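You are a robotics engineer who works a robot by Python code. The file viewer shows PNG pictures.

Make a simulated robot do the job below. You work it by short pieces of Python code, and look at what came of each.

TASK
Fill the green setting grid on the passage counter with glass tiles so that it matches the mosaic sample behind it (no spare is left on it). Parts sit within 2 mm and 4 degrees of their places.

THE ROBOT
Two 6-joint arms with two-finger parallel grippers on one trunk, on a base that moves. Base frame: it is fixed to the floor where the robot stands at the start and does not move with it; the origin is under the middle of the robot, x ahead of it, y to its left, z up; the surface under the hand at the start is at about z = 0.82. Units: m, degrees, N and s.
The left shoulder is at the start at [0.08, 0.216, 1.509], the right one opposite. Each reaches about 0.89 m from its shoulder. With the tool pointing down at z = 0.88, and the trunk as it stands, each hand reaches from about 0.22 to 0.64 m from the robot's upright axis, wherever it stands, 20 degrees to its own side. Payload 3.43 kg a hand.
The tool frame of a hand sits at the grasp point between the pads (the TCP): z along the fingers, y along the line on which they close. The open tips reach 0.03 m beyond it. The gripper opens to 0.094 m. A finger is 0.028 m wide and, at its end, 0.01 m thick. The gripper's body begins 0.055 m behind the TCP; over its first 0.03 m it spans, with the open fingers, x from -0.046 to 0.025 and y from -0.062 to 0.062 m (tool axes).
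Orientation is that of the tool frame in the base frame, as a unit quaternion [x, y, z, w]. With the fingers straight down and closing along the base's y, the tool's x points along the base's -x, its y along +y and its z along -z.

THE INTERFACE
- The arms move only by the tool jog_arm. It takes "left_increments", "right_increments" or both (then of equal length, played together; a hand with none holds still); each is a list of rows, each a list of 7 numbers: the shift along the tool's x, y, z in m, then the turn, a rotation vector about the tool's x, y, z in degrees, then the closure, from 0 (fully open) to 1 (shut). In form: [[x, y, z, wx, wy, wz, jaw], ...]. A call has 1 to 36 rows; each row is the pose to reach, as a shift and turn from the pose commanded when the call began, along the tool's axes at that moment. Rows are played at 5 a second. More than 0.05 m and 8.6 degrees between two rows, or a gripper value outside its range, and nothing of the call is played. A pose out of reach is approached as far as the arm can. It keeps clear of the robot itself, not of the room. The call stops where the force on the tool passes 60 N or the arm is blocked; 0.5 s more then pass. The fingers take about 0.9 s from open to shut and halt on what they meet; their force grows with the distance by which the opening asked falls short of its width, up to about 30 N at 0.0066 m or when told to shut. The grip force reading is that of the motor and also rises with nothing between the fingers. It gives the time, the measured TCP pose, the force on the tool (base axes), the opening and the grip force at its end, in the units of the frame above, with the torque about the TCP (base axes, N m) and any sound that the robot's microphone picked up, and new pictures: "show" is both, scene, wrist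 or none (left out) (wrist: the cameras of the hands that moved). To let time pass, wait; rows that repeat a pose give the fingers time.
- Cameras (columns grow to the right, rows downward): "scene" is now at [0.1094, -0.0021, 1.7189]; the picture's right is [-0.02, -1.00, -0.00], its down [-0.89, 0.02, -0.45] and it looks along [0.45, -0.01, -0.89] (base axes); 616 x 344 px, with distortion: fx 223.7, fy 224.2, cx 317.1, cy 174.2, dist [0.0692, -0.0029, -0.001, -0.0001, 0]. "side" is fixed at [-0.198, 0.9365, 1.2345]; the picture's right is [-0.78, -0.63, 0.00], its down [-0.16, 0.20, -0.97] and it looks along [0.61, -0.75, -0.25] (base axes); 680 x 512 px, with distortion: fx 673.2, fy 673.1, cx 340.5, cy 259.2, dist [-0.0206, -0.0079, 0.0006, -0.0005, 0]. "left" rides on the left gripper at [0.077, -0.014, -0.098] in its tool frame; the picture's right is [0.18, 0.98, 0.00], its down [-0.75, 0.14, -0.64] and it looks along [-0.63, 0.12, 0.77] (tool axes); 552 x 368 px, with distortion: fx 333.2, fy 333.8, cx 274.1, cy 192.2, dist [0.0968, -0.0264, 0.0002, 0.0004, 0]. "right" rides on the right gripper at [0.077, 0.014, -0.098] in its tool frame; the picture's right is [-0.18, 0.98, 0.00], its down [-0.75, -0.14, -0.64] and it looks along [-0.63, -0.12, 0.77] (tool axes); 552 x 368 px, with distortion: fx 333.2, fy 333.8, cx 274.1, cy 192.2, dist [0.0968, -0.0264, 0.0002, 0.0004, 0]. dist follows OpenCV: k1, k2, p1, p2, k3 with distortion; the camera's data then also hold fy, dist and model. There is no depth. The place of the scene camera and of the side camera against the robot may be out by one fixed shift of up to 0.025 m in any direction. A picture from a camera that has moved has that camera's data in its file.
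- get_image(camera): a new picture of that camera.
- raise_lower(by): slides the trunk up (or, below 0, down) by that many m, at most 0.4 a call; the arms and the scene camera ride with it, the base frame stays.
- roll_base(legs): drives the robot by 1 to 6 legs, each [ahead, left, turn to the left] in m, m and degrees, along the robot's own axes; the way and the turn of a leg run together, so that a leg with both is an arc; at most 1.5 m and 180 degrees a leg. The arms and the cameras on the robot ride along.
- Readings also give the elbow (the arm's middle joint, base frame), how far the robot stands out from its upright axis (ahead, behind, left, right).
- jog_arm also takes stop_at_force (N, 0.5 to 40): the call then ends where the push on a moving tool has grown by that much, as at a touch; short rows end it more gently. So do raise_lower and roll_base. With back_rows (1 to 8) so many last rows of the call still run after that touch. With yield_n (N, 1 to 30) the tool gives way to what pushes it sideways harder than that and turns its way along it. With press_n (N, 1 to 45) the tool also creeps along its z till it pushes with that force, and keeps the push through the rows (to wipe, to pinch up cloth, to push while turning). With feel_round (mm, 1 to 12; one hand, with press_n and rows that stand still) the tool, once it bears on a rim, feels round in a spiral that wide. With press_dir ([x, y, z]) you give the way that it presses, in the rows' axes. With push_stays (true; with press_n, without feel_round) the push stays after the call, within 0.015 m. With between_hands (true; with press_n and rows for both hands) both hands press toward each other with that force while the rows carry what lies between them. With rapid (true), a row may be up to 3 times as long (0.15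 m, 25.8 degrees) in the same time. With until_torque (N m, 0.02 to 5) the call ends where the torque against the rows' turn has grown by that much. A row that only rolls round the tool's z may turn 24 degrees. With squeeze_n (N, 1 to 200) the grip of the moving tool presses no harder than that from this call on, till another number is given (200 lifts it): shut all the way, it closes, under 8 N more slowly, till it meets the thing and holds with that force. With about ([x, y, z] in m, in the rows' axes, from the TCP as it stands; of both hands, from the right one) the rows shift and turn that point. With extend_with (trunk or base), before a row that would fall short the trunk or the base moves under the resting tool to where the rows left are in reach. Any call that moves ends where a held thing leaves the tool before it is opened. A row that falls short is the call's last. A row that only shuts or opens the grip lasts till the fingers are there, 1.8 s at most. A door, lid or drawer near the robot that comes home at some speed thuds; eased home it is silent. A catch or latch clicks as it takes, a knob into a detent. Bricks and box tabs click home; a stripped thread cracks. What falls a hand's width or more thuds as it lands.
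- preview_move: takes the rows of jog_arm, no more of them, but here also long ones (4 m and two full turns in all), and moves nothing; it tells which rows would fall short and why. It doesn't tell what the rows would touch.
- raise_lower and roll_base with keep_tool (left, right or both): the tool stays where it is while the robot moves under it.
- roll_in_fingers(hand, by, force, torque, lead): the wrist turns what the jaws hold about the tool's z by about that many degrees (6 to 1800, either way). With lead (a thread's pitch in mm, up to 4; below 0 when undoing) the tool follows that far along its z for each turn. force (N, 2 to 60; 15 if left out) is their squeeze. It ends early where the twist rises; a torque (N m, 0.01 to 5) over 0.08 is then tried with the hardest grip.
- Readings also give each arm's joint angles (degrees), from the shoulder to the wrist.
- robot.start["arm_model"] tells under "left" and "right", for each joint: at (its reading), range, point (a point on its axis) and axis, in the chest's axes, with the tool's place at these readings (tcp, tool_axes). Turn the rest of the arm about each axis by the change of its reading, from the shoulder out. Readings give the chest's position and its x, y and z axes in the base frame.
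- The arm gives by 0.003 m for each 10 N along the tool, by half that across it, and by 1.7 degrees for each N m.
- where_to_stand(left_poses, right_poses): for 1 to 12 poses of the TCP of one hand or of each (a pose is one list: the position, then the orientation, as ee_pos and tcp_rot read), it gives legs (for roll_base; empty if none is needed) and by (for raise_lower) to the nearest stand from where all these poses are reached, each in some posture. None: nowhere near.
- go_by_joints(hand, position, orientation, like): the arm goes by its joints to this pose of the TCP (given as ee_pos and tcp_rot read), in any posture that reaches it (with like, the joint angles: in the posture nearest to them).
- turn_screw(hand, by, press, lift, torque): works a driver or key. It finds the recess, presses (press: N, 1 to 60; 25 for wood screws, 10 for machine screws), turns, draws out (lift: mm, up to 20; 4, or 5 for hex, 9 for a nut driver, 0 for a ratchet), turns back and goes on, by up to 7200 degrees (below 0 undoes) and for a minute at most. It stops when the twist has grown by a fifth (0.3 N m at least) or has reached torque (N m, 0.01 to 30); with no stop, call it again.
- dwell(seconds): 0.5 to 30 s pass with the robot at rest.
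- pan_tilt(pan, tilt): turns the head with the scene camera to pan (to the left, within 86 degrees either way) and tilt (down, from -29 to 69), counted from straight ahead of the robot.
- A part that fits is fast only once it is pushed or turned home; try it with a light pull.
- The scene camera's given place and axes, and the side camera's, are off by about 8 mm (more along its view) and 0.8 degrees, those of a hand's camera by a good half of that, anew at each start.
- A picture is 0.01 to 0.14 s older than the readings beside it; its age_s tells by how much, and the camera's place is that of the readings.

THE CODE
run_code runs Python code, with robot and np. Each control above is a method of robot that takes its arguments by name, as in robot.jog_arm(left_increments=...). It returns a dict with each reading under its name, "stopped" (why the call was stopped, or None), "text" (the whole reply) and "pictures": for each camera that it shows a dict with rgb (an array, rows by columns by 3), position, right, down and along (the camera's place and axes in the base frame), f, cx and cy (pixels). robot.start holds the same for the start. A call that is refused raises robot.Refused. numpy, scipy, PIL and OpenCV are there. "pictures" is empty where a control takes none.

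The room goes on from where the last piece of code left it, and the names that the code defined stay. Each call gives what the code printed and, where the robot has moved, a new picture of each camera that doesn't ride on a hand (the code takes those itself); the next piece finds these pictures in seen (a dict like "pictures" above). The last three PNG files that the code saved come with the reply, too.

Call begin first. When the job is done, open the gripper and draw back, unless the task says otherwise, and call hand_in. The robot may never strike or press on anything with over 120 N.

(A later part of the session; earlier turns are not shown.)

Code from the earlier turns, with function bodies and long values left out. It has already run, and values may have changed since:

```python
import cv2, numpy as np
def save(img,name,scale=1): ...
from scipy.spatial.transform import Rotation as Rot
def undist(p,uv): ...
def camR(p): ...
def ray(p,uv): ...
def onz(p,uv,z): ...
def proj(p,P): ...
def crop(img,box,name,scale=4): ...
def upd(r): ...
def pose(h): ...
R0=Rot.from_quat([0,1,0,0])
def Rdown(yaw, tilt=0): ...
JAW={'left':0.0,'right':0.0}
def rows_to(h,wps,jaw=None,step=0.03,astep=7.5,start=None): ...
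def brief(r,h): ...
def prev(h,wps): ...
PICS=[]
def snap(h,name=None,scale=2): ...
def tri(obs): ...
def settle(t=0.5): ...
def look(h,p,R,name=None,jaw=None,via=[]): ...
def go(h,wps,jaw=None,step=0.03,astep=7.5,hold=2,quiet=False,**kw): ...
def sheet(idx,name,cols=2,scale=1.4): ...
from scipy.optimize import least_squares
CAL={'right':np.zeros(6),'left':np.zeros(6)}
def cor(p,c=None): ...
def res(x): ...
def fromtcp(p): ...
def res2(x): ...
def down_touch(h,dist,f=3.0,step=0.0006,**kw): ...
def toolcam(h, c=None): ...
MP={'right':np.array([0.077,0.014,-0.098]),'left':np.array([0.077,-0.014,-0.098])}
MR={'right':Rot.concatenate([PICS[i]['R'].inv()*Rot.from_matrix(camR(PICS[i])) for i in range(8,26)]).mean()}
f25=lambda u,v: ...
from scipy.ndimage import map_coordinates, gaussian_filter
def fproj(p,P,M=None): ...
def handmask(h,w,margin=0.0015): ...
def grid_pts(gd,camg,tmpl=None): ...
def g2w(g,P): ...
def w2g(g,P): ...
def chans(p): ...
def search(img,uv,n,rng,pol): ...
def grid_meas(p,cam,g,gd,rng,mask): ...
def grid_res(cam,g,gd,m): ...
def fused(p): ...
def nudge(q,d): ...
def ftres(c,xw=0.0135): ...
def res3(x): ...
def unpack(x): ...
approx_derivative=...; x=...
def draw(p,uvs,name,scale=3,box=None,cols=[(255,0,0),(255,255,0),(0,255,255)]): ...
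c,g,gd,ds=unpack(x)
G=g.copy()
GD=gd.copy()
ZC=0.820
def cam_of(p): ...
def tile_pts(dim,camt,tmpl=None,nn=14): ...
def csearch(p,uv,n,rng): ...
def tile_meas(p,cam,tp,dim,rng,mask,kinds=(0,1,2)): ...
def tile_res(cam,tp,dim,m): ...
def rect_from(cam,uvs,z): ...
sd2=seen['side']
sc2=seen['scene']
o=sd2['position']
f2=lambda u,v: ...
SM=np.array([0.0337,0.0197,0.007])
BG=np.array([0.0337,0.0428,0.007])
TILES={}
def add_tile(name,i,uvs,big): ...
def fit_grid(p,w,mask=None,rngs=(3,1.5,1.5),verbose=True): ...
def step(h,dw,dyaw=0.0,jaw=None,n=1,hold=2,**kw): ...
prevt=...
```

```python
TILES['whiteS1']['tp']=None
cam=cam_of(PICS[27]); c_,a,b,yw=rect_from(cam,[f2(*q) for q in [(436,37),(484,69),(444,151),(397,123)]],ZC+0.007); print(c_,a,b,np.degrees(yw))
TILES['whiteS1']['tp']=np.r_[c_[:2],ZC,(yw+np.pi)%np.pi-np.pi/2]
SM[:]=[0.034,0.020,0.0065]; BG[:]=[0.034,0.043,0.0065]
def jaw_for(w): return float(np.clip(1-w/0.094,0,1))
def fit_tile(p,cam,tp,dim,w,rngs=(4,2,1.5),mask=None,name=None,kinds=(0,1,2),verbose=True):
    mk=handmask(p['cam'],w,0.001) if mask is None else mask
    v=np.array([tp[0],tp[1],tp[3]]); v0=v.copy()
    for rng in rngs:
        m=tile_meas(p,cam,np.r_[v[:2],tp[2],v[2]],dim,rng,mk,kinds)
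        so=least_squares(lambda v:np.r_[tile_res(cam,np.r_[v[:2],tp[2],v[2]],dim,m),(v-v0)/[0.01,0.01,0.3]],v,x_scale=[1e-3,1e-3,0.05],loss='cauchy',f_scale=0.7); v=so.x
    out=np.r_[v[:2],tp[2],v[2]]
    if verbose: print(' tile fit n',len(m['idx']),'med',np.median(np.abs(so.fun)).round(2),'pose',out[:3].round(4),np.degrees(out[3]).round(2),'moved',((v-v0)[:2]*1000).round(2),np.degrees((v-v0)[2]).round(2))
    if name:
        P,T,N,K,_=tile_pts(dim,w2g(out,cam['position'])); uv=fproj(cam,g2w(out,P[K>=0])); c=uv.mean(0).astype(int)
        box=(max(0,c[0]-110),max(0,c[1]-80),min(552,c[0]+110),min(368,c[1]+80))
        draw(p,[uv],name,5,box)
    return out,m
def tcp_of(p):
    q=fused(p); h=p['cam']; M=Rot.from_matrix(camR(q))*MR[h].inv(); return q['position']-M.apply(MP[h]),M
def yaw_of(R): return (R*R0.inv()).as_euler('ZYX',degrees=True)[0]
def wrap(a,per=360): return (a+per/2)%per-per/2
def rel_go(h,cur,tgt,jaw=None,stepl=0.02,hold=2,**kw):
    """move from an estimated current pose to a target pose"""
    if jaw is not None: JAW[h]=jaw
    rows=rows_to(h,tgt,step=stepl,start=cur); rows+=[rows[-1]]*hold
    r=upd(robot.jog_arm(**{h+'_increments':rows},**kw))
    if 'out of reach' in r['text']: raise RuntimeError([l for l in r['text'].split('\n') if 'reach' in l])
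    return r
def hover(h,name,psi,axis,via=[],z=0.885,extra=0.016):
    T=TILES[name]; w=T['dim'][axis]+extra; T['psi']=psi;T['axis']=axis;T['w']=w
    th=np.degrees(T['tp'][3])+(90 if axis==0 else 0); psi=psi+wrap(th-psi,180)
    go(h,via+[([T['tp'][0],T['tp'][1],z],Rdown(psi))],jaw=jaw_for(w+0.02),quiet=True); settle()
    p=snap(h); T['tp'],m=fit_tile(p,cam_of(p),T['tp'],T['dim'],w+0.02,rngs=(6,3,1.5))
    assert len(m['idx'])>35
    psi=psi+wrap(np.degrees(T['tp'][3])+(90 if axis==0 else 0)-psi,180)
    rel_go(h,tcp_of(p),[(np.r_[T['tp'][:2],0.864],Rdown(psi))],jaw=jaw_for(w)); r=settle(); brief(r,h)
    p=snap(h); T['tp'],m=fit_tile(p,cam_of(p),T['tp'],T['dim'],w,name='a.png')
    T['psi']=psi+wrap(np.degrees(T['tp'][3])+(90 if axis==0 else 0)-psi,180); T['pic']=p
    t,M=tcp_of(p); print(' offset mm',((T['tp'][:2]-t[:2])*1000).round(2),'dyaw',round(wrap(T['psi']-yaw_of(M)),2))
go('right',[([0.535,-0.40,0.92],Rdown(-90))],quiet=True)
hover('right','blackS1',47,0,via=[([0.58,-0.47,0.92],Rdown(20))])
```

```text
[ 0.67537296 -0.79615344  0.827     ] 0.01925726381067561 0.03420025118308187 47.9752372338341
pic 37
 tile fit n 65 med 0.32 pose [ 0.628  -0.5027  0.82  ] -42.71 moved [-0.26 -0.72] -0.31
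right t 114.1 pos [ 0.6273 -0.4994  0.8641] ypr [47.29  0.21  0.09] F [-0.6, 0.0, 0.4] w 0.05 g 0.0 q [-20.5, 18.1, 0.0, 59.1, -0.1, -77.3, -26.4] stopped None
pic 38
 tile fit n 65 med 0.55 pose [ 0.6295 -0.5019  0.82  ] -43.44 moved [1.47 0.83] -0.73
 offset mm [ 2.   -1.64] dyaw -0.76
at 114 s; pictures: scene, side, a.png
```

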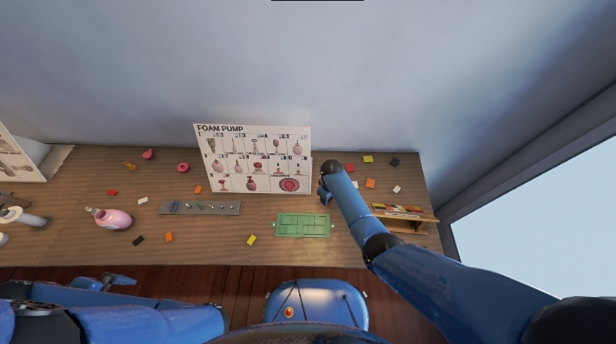

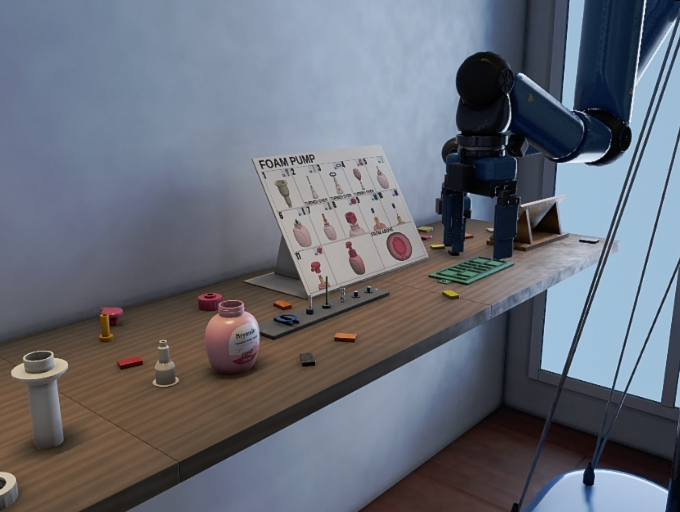

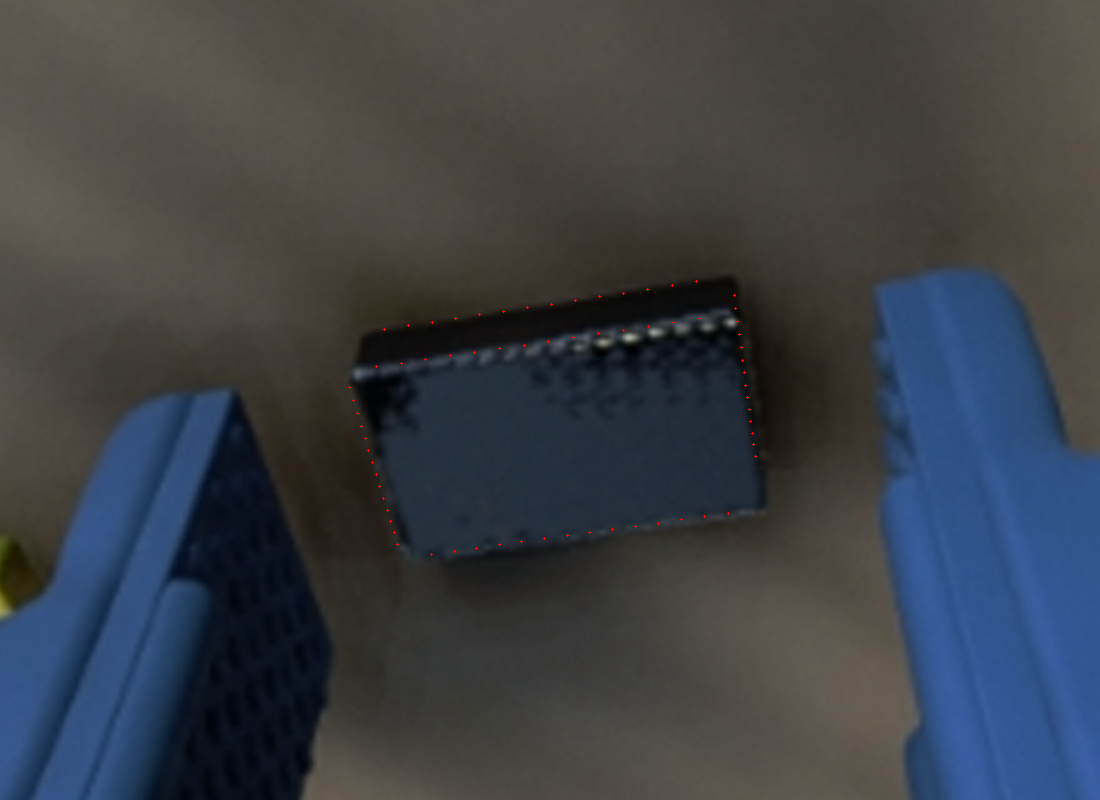

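```python
SM[2]=BG[2]=0.007
def grasp(h,name,up=0.003,sq=10,lift=0.03):
    T=TILES[name]; p=T['pic']
    r=rel_go(h,tcp_of(p),[(np.r_[T['tp'][:2],0.861],Rdown(T['psi']))],hold=1)
    r=step(h,np.array([0,0,-0.016]),n=20,hold=0,stop_at_force=3); brief(r,h)
    assert r['stopped'] and abs(r[h+'_ee_pos'][2]-0.850)<0.003,'no touch at the counter height'
    r=settle(); zt=r[h+'_ee_pos'][2]
    r=step(h,np.array([0,0,up]),n=1,hold=2); r=settle(); brief(r,h)
    p=snap(h); T['pre']=p
    T['tp'],m=fit_tile(p,cam_of(p),T['tp'],T['dim'],T['w'])
    r=step(h,np.zeros(3),jaw=1.0,n=1,hold=5,squeeze_n=sq); r=settle(); brief(r,h)
    T['gw']=r[h+'_width']; T['up']=up; T['shut']=snap(h)
    r=step(h,np.array([0,0,lift]),n=5,hold=1); r=settle(); brief(r,h)
    T['held']=snap(h)
    ims=[T[k]['rgb'][60:240,170:370] for k in('pre','shut','held')]
    save(np.hstack(ims),'b.png',2.7)
grasp('right','blackS1')
```

```text
right t 118.1 pos [ 0.6286 -0.5031  0.8513] ypr [46.52 -0.06 -0.15] F [1.1, -0.6, -0.1] w 0.05 g 0.1 q [-20.2, 19.5, 0.0, 54.4, -0.2, -73.7, -25.8] stopped stopped in row 14 (right hand): the force on the tool changed by as much as was asked; the commanded pose now lies on the row's line, as far along as the tool got
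right t 119.7 pos [ 0.6295 -0.5018  0.852 ] ypr [ 4.652e+01 -1.000e-02 -2.600e-01] F [0.1, 0.0, -0.2] w 0.05 g 0.1 q [-20.2, 19.2, 0.0, 55.3, -0.2, -74.3, -25.8] stopped None
pic 39
 tile fit n 51 med 0.16 pose [ 0.6289 -0.5025  0.82  ] -42.82 moved [-0.61 -0.61] 0.62
right t 123.2 pos [ 0.6293 -0.5029  0.8542] ypr [46.52  0.09 -0.21] F [0.0, 0.8, 1.0] w 0.0334 g 8.5 q [-20.2, 19.3, 0.0, 55.2, -0.2, -74.4, -25.9] stopped None
pic 40
right t 125.1 pos [ 0.6293 -0.5035  0.882 ] ypr [ 4.652e+01 -1.000e-02 -2.600e-01] F [0.1, 0.7, -0.3] w 0.0334 g 8.3 q [-20.2, 17.0, 0.0, 64.3, -0.2, -81.2, -25.8] stopped None
pic 41
at 125 s; pictures: scene, side, b.png
```

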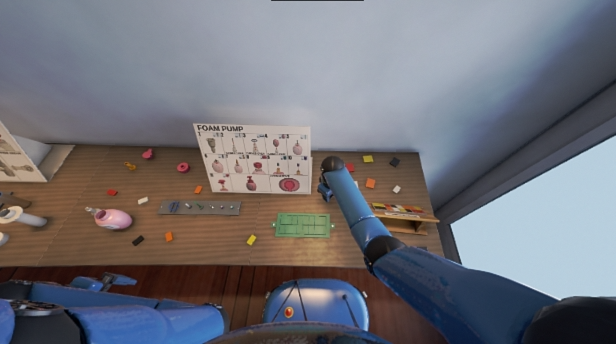

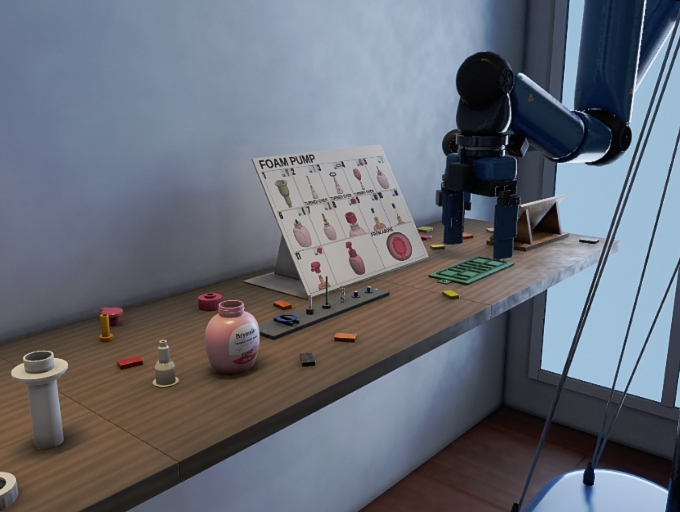

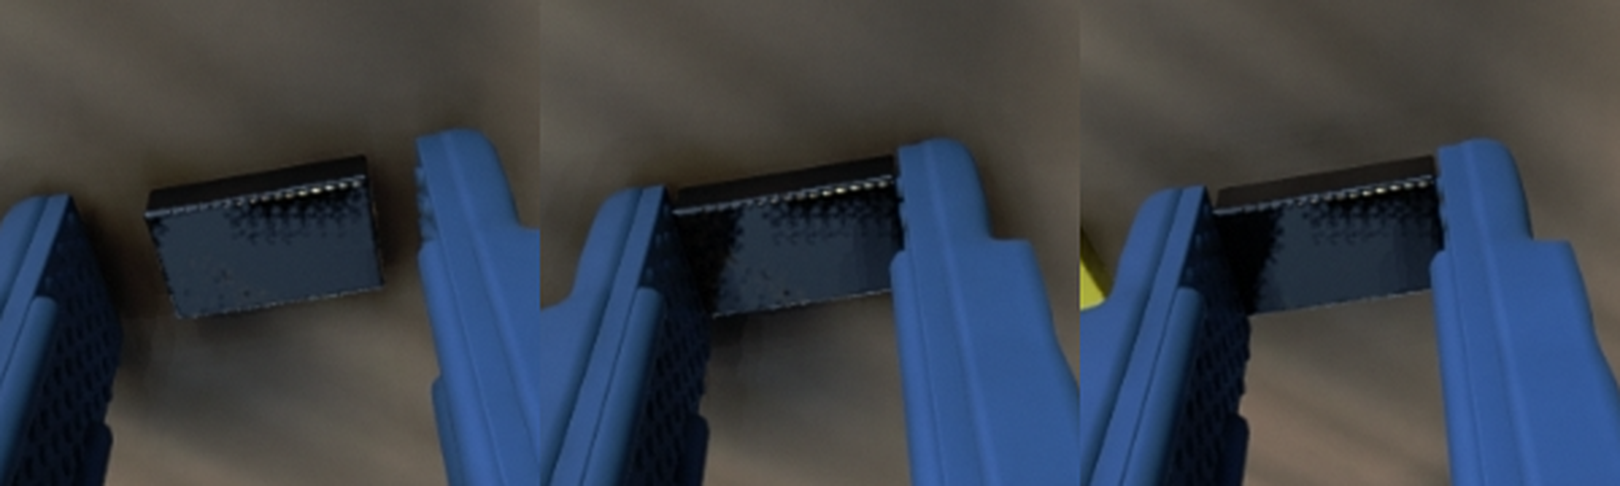

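```python
PLACED={}
YC={'right':-0.0003}
def cell(row,k0,k1):  # row +1 far, -1 near
    return np.array([row*GD[0]/2,((k0+k1)/2-4)*GD[1],0])
def handcam(h):
    tc=toolcam(h); q=dict(tc); q['position']=R0.apply(tc['position'])
    for k in('right','down','along'): q[k]=R0.apply(tc[k])
    return q
def boxmask(m,cam,tp,dim,mar=0.001):
    P=np.array([[sx*(dim[0]/2+mar),sy*(dim[1]/2+mar),z] for sx in(-1,1) for sy in(-1,1) for z in(0,dim[2]+mar*0.5)])
    Pw=g2w(tp,P)
    if np.min((Pw-cam['position'])@cam['along'])<0.02: return
    cv2.fillConvexPoly(m,cv2.convexHull(fproj(cam,Pw).round().astype(np.int32)),1)
def inhand(h,name,p,pic=None):
    T=TILES[name]; hc=handcam(h); yw=np.pi/2 if T['axis']==0 else 0.0
    tp=T.get('ih',np.array([0,YC[h],-(0.03+T['up']),yw]))
    mk=handmask(h,T['gw'],0.0008); v=np.array([tp[0],tp[3]])
    mk2=lambda v:np.array([v[0],YC[h],tp[2],v[1]])
    for rng in((5,2.5,1.5) if 'ih' not in T else (2.5,1.5)):
        m=tile_meas(p,hc,mk2(v),T['dim'],rng,mk)
        so=least_squares(lambda v:np.r_[tile_res(hc,mk2(v),T['dim'],m),(v[1]-yw)/0.01],v,x_scale=[1e-3,0.05],loss='cauchy',f_scale=0.7); v=so.x
    r_=so.fun[:-1]
    print(' in hand x %.2f yaw %.2f n %d'%(v[0]*1000,np.degrees(v[1]-yw),len(r_)),{int(k):(int((m['K']==k).sum()),round(float(np.median(np.abs(r_[m['K']==k]))),2)) for k in set(m['K'])})
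    if pic:
        P,_,_,K,_=tile_pts(T['dim'],w2g(mk2(v),hc['position'])); draw(p,[fproj(hc,g2w(mk2(v),P[K>=0]))],pic,5,(160,60,380,230))
    return mk2(v)
def measure(h,name,held=True,w=None):
    T=TILES[name]; p=snap(h); cam=cam_of(p); w=T['gw'] if w is None else w
    mk=handmask(h,w,0.003)
    for n_,Q in PLACED.items(): boxmask(mk,cam,Q['tp'],Q['dim'],0.0008)
    boxmask(mk,handcam(h),T['ih'],T['dim'],0.002)
    cam,t,M,m=fit_grid(p,w,mask=mk,verbose=False)
    r_=grid_res(cam,G,GD,m)
    c=t+(M*R0.inv()).apply(T['ih'][:3]); yaw=yaw_of(M)+np.degrees(T['ih'][3])
    e=w2g(G,c)-T['cell']; ey=wrap(yaw-np.degrees(G[3]),180)
    print(' err mm',(e*1000).round(2),'yaw %.2f'%ey,'tilt',(M*R0.inv()).as_euler('ZYX',degrees=True)[1:].round(2),'grid n',len(r_),'med %.2f'%np.median(np.abs(r_)),'d',((cam['position']-cam_of(p)['position'])*1000).round(1))
    T['m']=dict(p=p,cam=cam,t=t,M=M,e=e,ey=ey,gm=m); return T['m']
def correct(h,name,zb,gain=1.0,level=False):
    m=TILES[name]['m']; e=m['e']
    d=Rot.from_euler('z',G[3]).apply([-e[0]*gain,-e[1]*gain,zb-e[2]])
    dy=-m['ey'] if abs(m['ey'])>0.15 else 0
    Rn=Rdown(yaw_of(m['M'])+dy) if level else Rot.from_euler('z',dy,degrees=True)*m['M']
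    arm=m['M'].inv().apply((m['M']*R0.inv()).apply(TILES[name]['ih'][:3]))
    tn=m['t']+m['M'].apply(arm)+d-Rn.apply(arm)
    r=rel_go(h,(m['t'],m['M']),[(tn,Rn)],stepl=0.003,hold=1); return settle()
def bring(h,name,cl,psi,via=[]):
    T=TILES[name]; T['cell']=cell(*cl); T['ih']=inhand(h,name,T['held'])
    psi=psi+np.degrees(G[3]); c=g2w(G,T['cell'])-Rot.from_euler('z',psi,degrees=True).apply(T['ih'][:3])
    go(h,via+[(c+[0,0,0.045],Rdown(psi))],quiet=True,step=0.025,hold=1)
    go(h,[(c+[0,0,0.016],Rdown(psi))],quiet=True,step=0.01); r=settle(); brief(r,h)
    assert abs(r[h+'_width']-T['gw'])<0.001
    ih=inhand(h,name,snap(h)); assert abs(ih[0]-T['ih'][0])<0.0006
    measure(h,name); correct(h,name,0.010,level=True); measure(h,name)
def show(h,name,fn='a.png'):
    T=TILES[name]; m=T['m']; hc=handcam(h)
    P,_,_,K,_=tile_pts(T['dim'],w2g(T['ih'],hc['position']))
    draw(m['p'],[fproj(m['cam'],g2w(G,grid_pts(GD,None,m['gm']['tm'])[0][m['gm']['idx']])),fproj(hc,g2w(T['ih'],P[K>=0]))],fn,4,(110,0,450,280))
bring('right','blackS1',(1,5,6),90,via=[([0.60,-0.48,0.905],Rdown(55))])
correct('right','blackS1',0.0068); measure('right','blackS1')
correct('right','blackS1',0.0045); measure('right','blackS1')
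show('right','blackS1')
```

```text
in hand x -1.35 yaw 0.10 n 31 {0: (13, 0.51), 1: (14, 0.7), 2: (4, 0.75)}
right t 128.9 pos [ 0.5391 -0.3616  0.8745] ypr [ 8.838e+01 -8.000e-02  8.000e-02] F [-0.5, 0.4, -0.1] w 0.0334 g 8.7 q [-41.6, 16.8, 0.0, 63.0, 0.1, -79.8, -46.4] stopped None
pic 42
 in hand x -1.63 yaw 0.08 n 33 {0: (13, 0.04), 1: (11, 1.38), 2: (9, 0.14)}
pic 43
 err mm [ 3.33 -1.59 16.73] yaw -0.22 tilt [-0.06  0.08] grid n 75 med 0.10 d [ 0.2 -0.5  0. ]
pic 44
 err mm [ 0.04 -0.24 10.04] yaw -0.21 tilt [-0.07  0.04] grid n 75 med 0.10 d [ 0.1 -0.1  0.4]
pic 45
 err mm [ 0.23 -0.14  7.72] yaw 0.27 tilt [-0.1   0.06] grid n 76 med 0.10 d [ 0.1 -0.6  0.3]
pic 46
 err mm [-0.64 -0.06  4.35] yaw 0.28 tilt [-0.04  0.04] grid n 76 med 0.11 d [ 0.5 -0.2 -0.7]
at 133 s; pictures: scene, side, a.png
```

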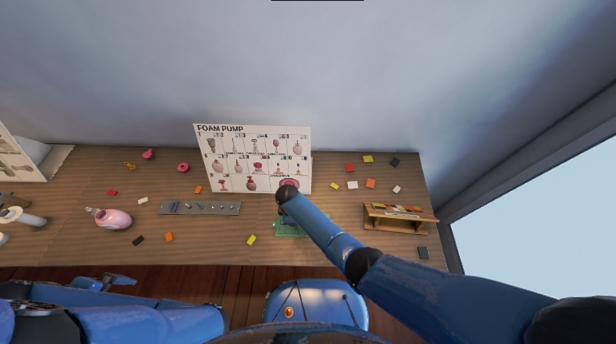

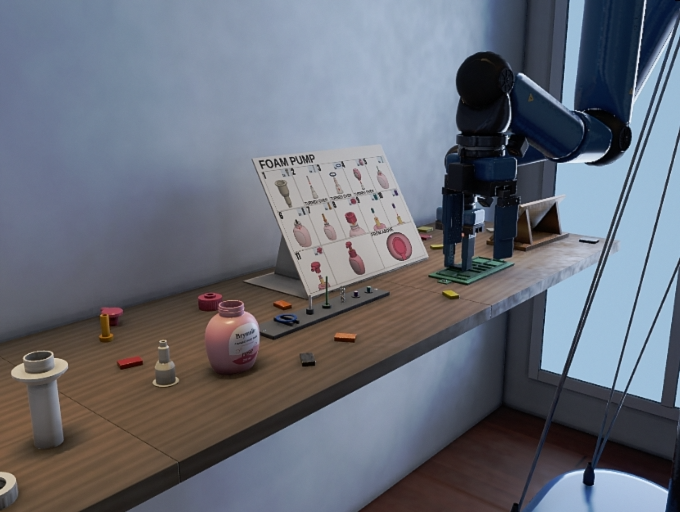

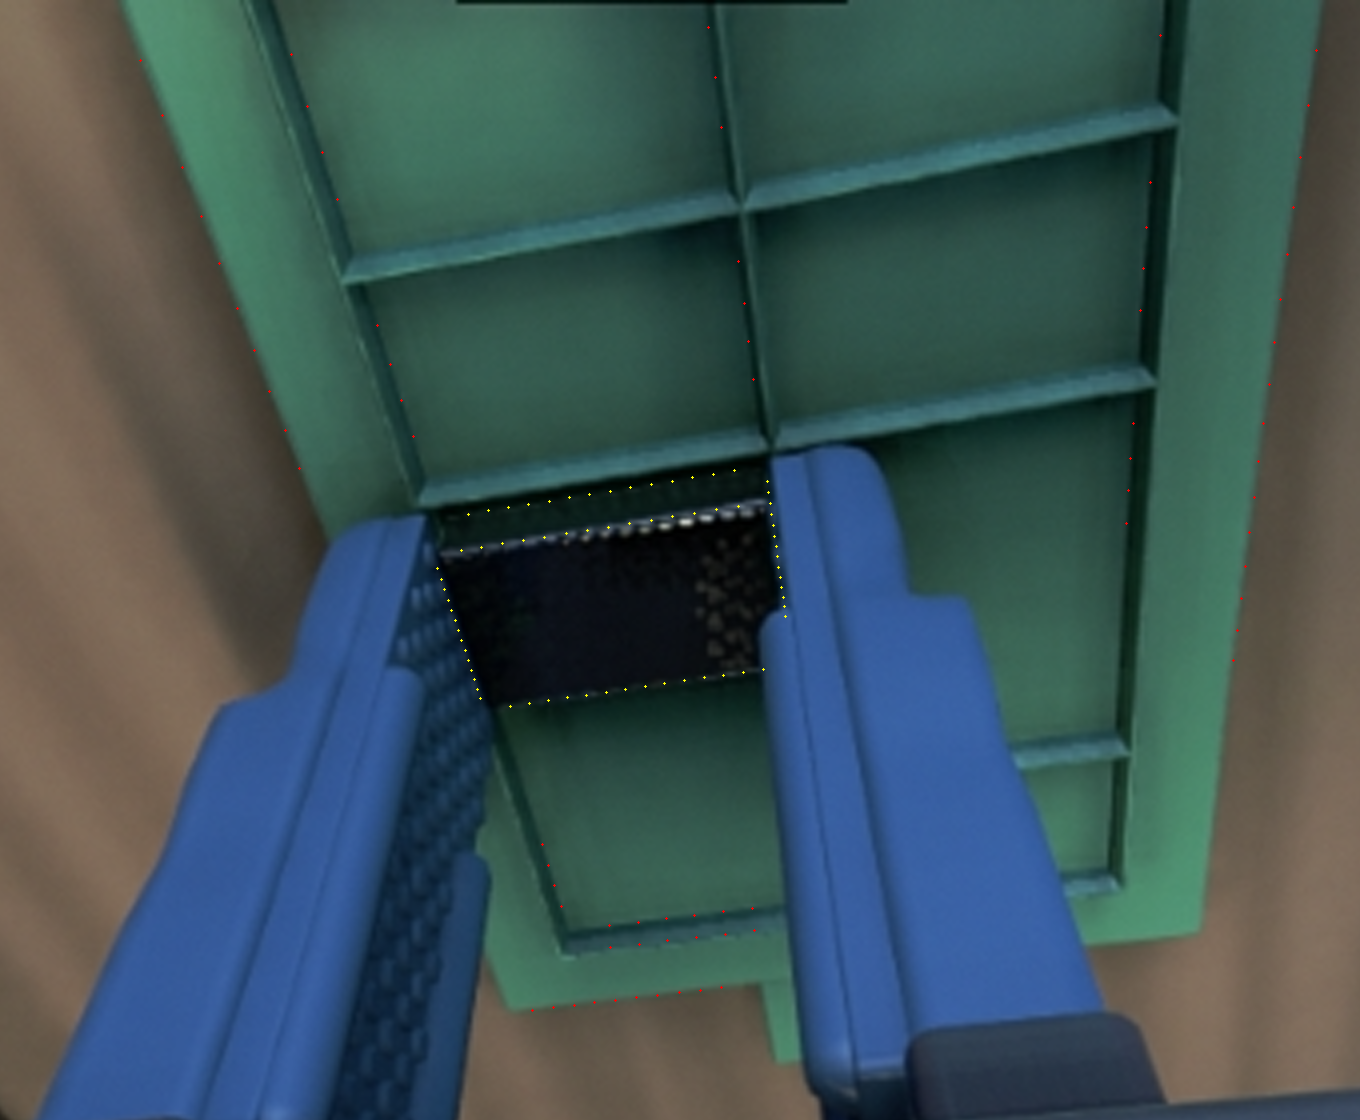

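```python
def grid_meas(p,cam,g,gd,rng,mask):
    camg=w2g(g,cam['position']); P,T,N,K,tm=grid_pts(gd,camg)
    Pw=g2w(g,P); uv=fproj(cam,Pw); t=fproj(cam,g2w(g,P+T*0.001))-uv; t/=np.linalg.norm(t,axis=1,keepdims=True)
    n=np.c_[-t[:,1],t[:,0]]; n*=np.sign(((fproj(cam,g2w(g,P+N*0.001))-uv)*n).sum(1))[:,None]
    ok=(K>=0)&((Pw-cam['position'])@cam['along']>0.03)
    for a in(-3,0,3):
        q=(uv+n*a).round().astype(int); ins=(q[:,0]>=0)&(q[:,0]<552)&(q[:,1]>=0)&(q[:,1]<368)
        ok&=ins; ok[ins]&=mask[q[ins,1],q[ins,0]]==0
    lum,grn=chans(p)
    o1,g1,k1=search(lum,uv,n,rng,1); o2,g2,k2=search(grn,uv,n,rng+1,-1); o3,g3,k3=search(lum,uv,n,rng,-1)
    # ribs that face -y are lit by the window and are brighter than the floor
    nr=len(tm[0]); lit=np.zeros(len(P),bool); lit[:nr]=(N[:nr,1]<-0.5)&(tm[1]>0.25); lit[nr:2*nr]=lit[:nr]
    use3=lit&(g3>g1*0.8)
    o1=np.where(use3,o3,o1);g1=np.where(use3,g3,g1);k1=np.where(use3,k3,k1)
    off=np.where(K<2,o1,o2); ok&=np.where(K<2,k1&(g1>0.05),k2&(g2>0.04))
    return dict(idx=np.where(ok)[0],uv=(uv+n*off[:,None])[ok],n=n[ok],tm=tm,K=K[ok])
m=measure('right','blackS1')
def lower(h,name,depth=0.0015,f=2.5,gain=0.7):
    T=TILES[name]; m=T['m']; e=m['e']
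    d=Rot.from_euler('z',G[3]).apply([-e[0]*gain,-e[1]*gain,0]); R=m['M']; j=JAW[h]
    n=int(np.ceil((e[2]+depth)/0.0005))
    rows=[[float(a) for a in list(R.inv().apply(d-[0,0,0.0005*i]))+[0,0,0,j]] for i in range(1,n+1)]
    r=upd(robot.jog_arm(**{h+'_increments':rows},stop_at_force=f)); brief(r,h); r=settle(); brief(r,h)
    return measure(h,name)
lower('right','blackS1'); show('right','blackS1')
```

```text
pic 47
 err mm [-0.65 -0.64  4.49] yaw 0.28 tilt [-0.12  0.01] grid n 107 med 0.20 d [ 0.4 -1.  -0.6]
right t 134.0 pos [ 0.5354 -0.3603  0.8618] ypr [88.87  0.    0.  ] F [0.0, -0.8, 1.0] w 0.0334 g 7.9 q [-42.0, 17.6, 0.0, 59.4, 0.1, -77.0, -46.4] stopped stopped in row 3 (right hand): the force on the tool changed by as much as was asked; the commanded pose now lies on the row's line, as far along as the tool got
right t 134.5 pos [ 0.5354 -0.3603  0.8617] ypr [ 8.887e+01 -8.000e-02  8.000e-02] F [0.9, -1.1, 1.2] w 0.0334 g 8.3 q [-42.0, 17.6, 0.0, 59.4, 0.1, -77.0, -46.4] stopped None
pic 48
 err mm [ 0.64 -0.28  3.87] yaw 0.31 tilt [-0.13  0.06] grid n 92 med 0.17 d [ 0.1 -1.5 -0.2]
at 135 s; pictures: scene, side, a.png
```

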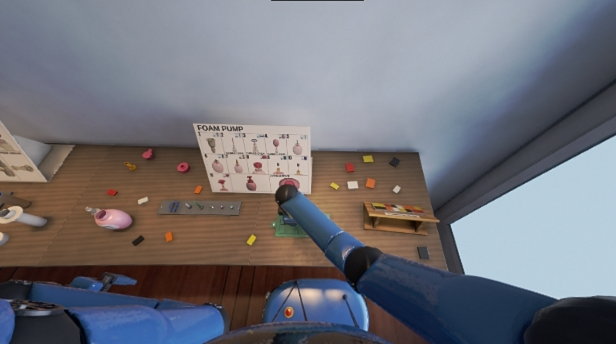

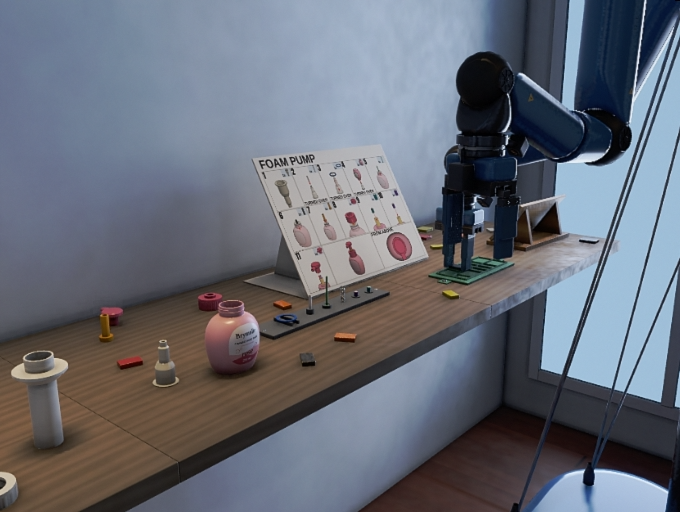

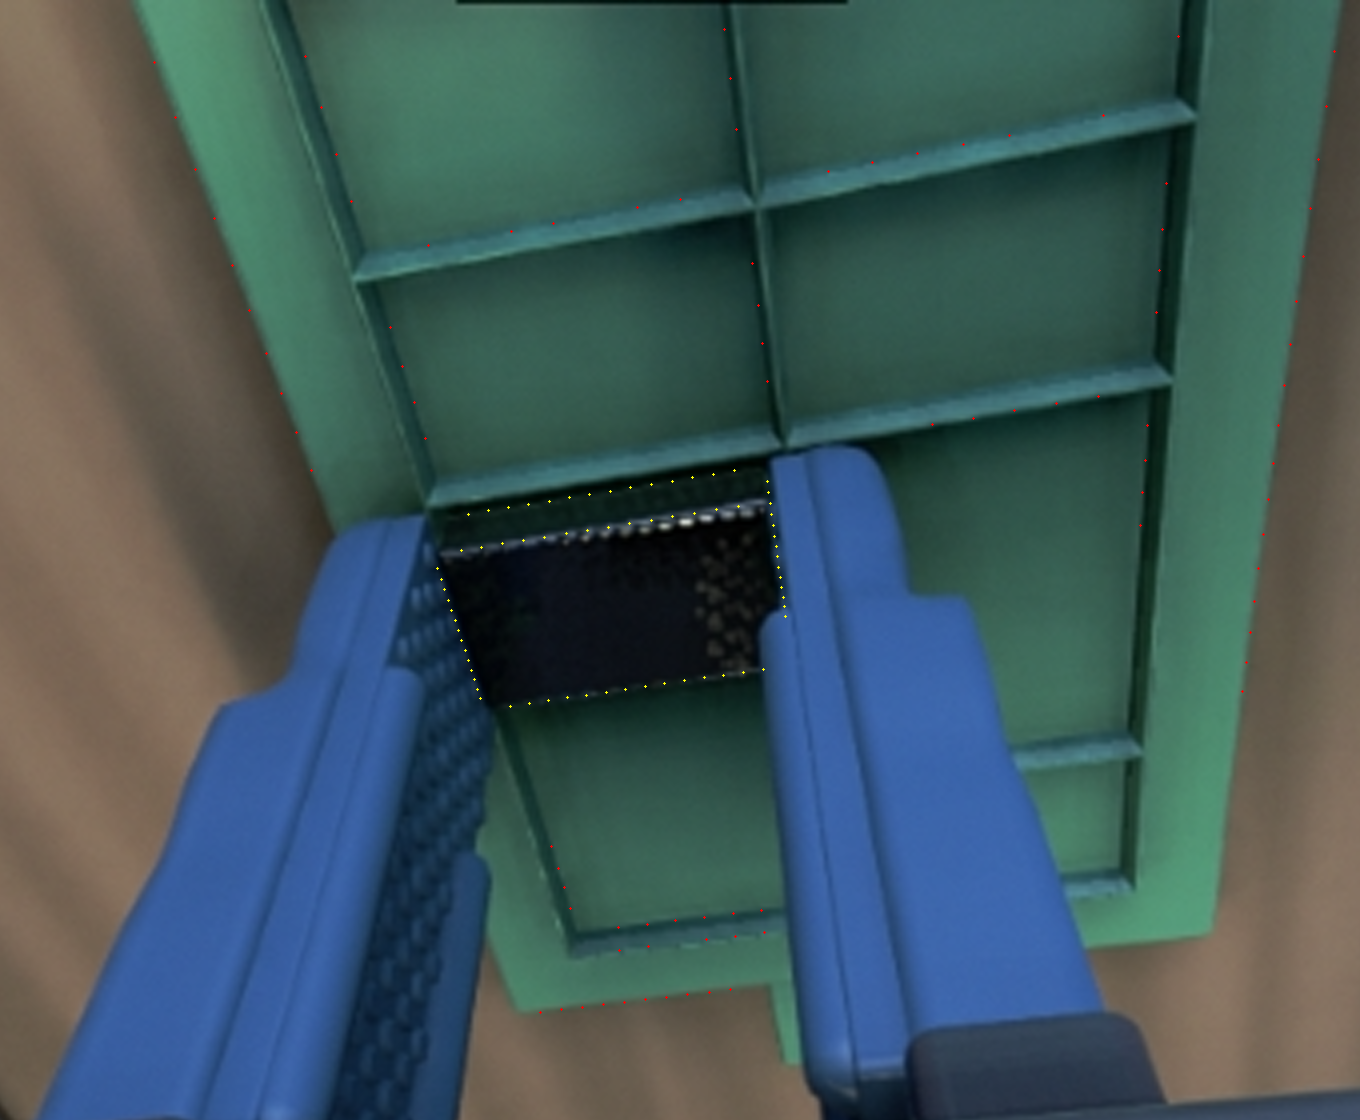

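```python
def force(t=1.5,h='right'):
    r=settle(t); print(' F',r[h+'_force'],'T',r[h+'_torque'],'w',r[h+'_width']); return np.array(r[h+'_force'])
force(2)
step('right',np.array([-0.0004,0,0.0]),n=1,hold=1); force(2); measure('right','blackS1')
step('right',np.array([0,0,-0.0007]),n=1,hold=1); force(2); measure('right','blackS1')
step('right',np.array([0,0,-0.0007]),n=1,hold=1); force(2); measure('right','blackS1')
print(inhand('right','blackS1',PICS[-1]))
show('right','blackS1')
```

```text
F [0.2, -0.6, 0.2] T [-0.04, -0.03, -0.02] w 0.0334
 F [-0.2, -1.9, 0.2] T [-0.06, -0.02, -0.01] w 0.0334
pic 49
 err mm [0.65 0.27 4.75] yaw 0.22 tilt [-0.02 -0.04] grid n 88 med 0.15 d [ 0.5 -1.7  0.5]
 F [0.0, -3.8, 1.1] T [-0.09, -0.01, -0.03] w 0.0334
pic 50
 err mm [-0.06 -0.04  3.89] yaw 0.27 tilt [ 0.11 -0.04] grid n 86 med 0.17 d [ 0.4 -1.1  0. ]
 F [-0.4, -3.4, 0.4] T [-0.11, 0.0, 0.02] w 0.0334
pic 51
 err mm [-0.13  0.03  2.51] yaw 0.25 tilt [0.12 0.05] grid n 80 med 0.10 d [ 0.5 -1.3  0.2]
 in hand x -1.86 yaw -0.02 n 37 {0: (10, 0.13), 1: (14, 0.28), 2: (13, 0.31)}
[-1.85935122e-03 -3.00000000e-04 -3.30000000e-02  1.57052902e+00]
at 144 s; pictures: scene, side, a.png
```

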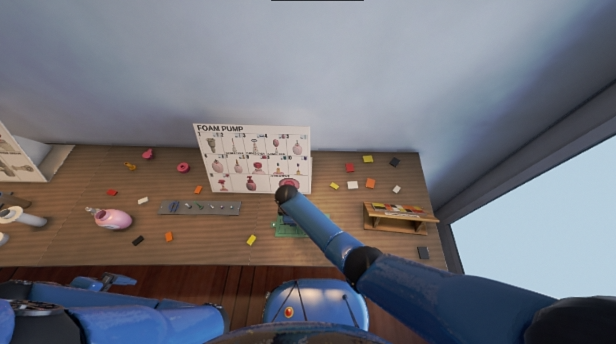

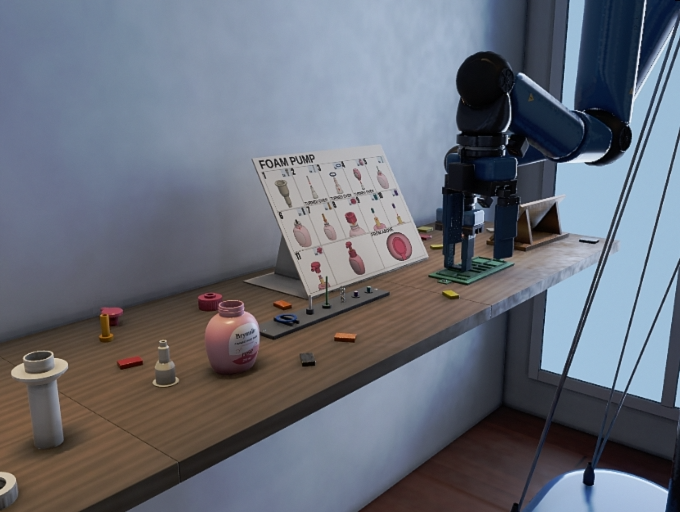

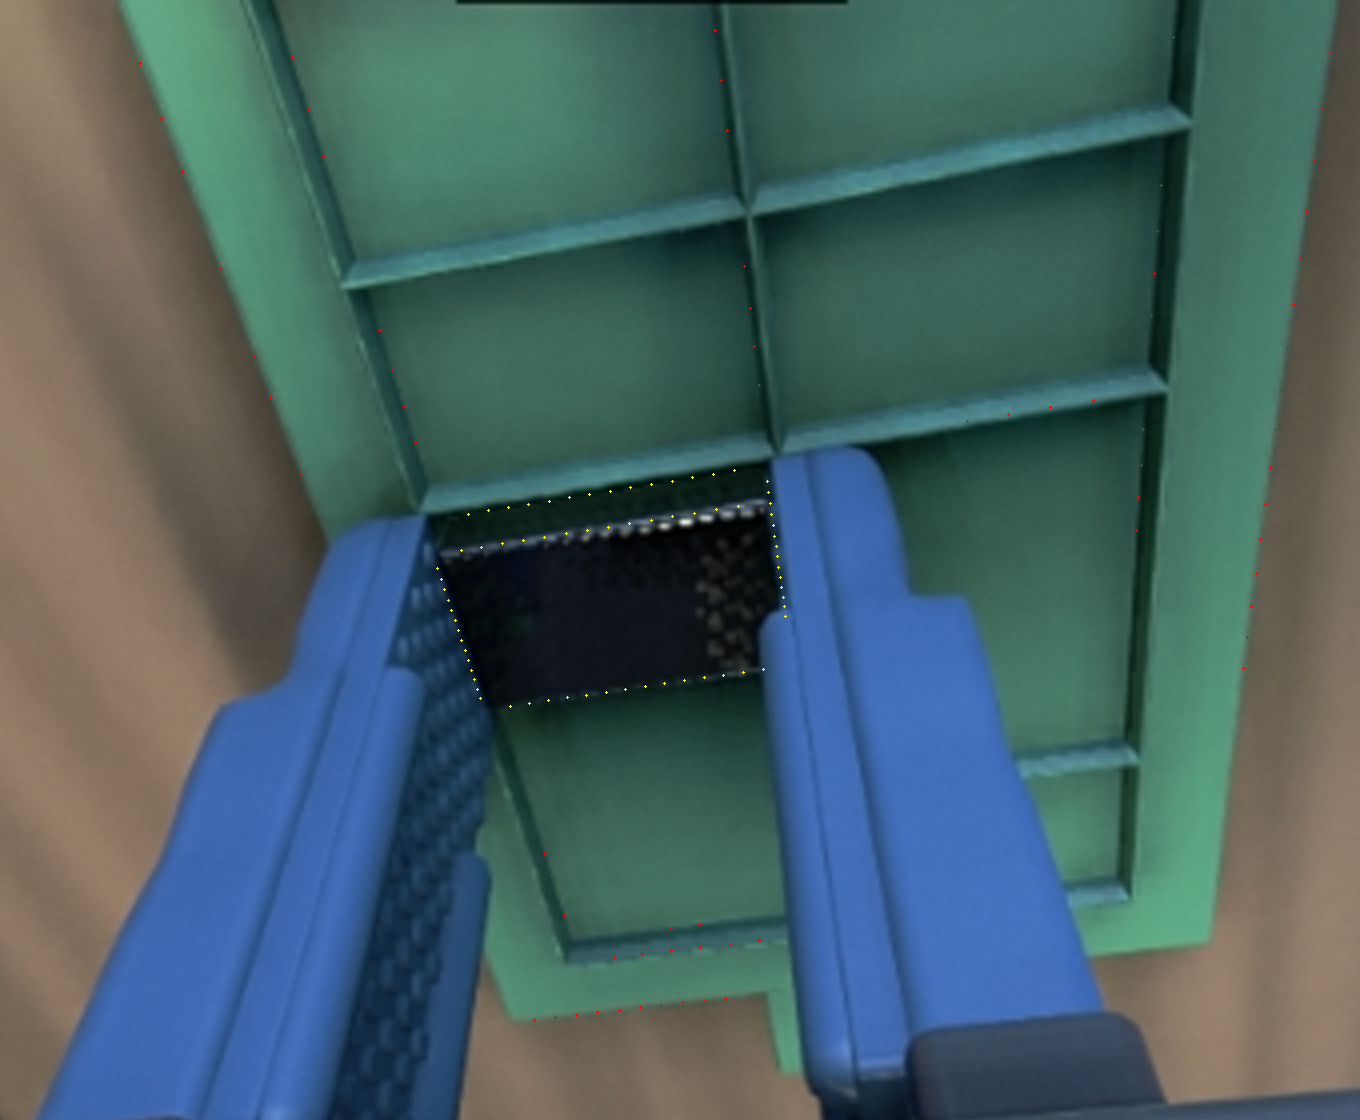

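```python
step('right',np.array([0,-0.0007,0.0]),n=1,hold=1); force(2); measure('right','blackS1')
r=step('right',np.array([0,0,-0.004]),n=10,hold=0,stop_at_force=4); brief(r,'right'); force(2); measure('right','blackS1')
show('right','blackS1')
```

```text
F [-0.9, -0.8, 0.1] T [0.01, 0.01, 0.01] w 0.0334
pic 52
 err mm [-0.02 -0.31  2.33] yaw 0.29 tilt [-0.1   0.04] grid n 85 med 0.15 d [ 0.4 -1.4  0. ]
right t 148.1 pos [ 0.5351 -0.3592  0.8598] ypr [ 8.887e+01 -8.000e-02 -8.000e-02] F [-1.1, 0.6, 0.6] w 0.0334 g 9.1 q [-42.1, 17.6, 0.0, 59.0, 0.1, -76.7, -46.4] stopped stopped in row 4 (right hand): the force on the tool changed by as much as was asked; the commanded pose now lies on the row's line, as far along as the tool got
 F [0.2, -0.3, 2.2] T [-0.04, -0.02, 0.01] w 0.0334
pic 53
 err mm [ 0.01 -0.32  2.2 ] yaw 0.29 tilt [-0.11  0.04] grid n 84 med 0.15 d [ 0.1 -1.3  0.3]
at 150 s; pictures: scene, side, a.png
```

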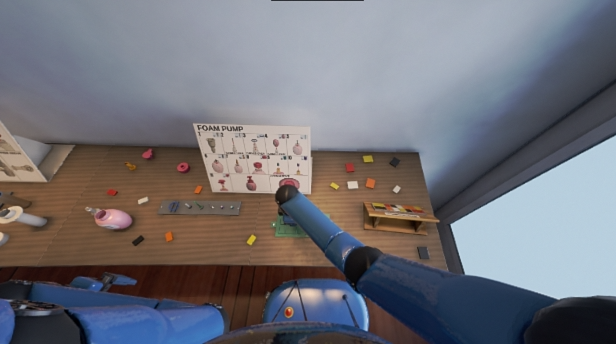

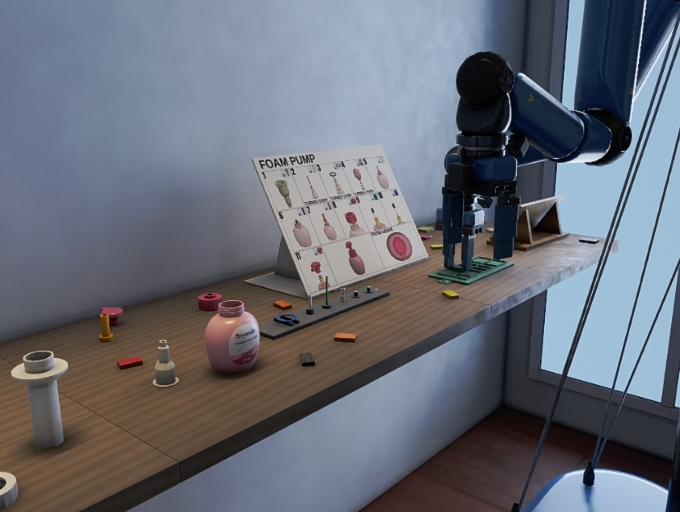

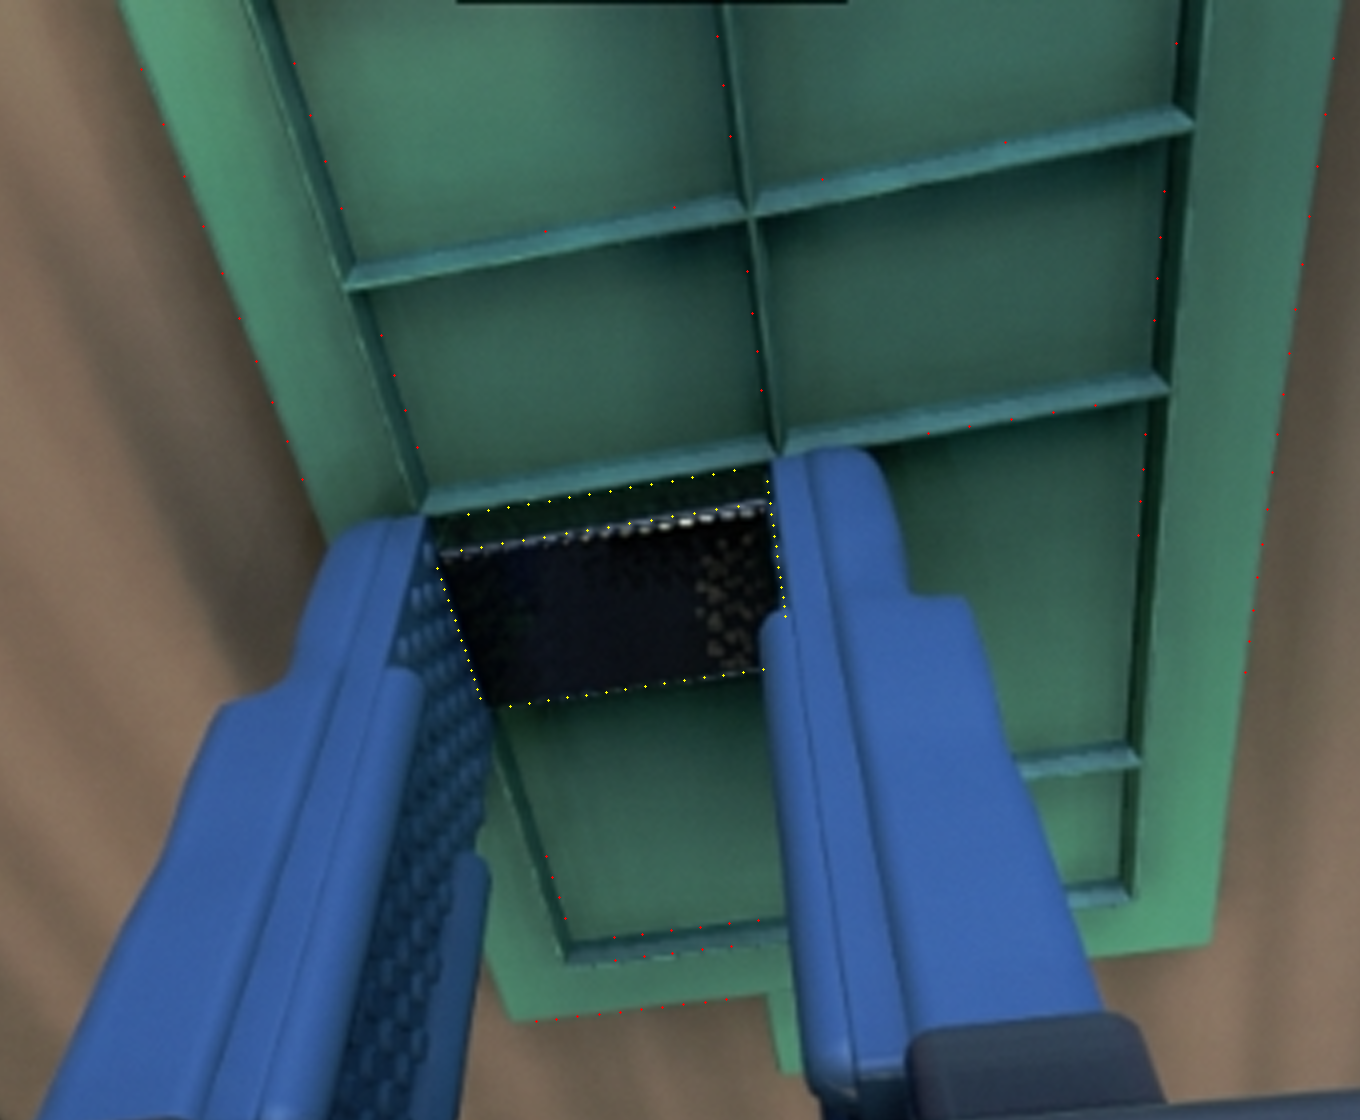

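```python
m=TILES['blackS1']['m']; p=m['p']
P,T_,N,K,tm=grid_pts(GD,w2g(G,m['cam']['position']))
draw(p,[fproj(m['cam'],g2w(G,P[K>=0])),fproj(cam_of(p),g2w(G,P[K>=0]))],'a.png',6,(160,0,430,180))
p=PICS[11]; P,T_,N,K,tm=grid_pts(GD,w2g(G,cam_of(p)['position']))
draw(p,[fproj(fit_grid(p,0.094)[0],g2w(G,P[K>=0]))],'b.png',7,(190,0,370,220))
crop(PICS[21]['rgb'],(400,180,552,290),'c.png',9)
```

```text
grid fit n 316 med 0.37 d [ 1.05 -0.96 -0.36] [ 0.02 -0.08  0.02] tcp [ 520.31 -430.67  971.11] [100.01  -0.22  -0.17]
at 150 s; pictures: a.png, b.png, c.png
```

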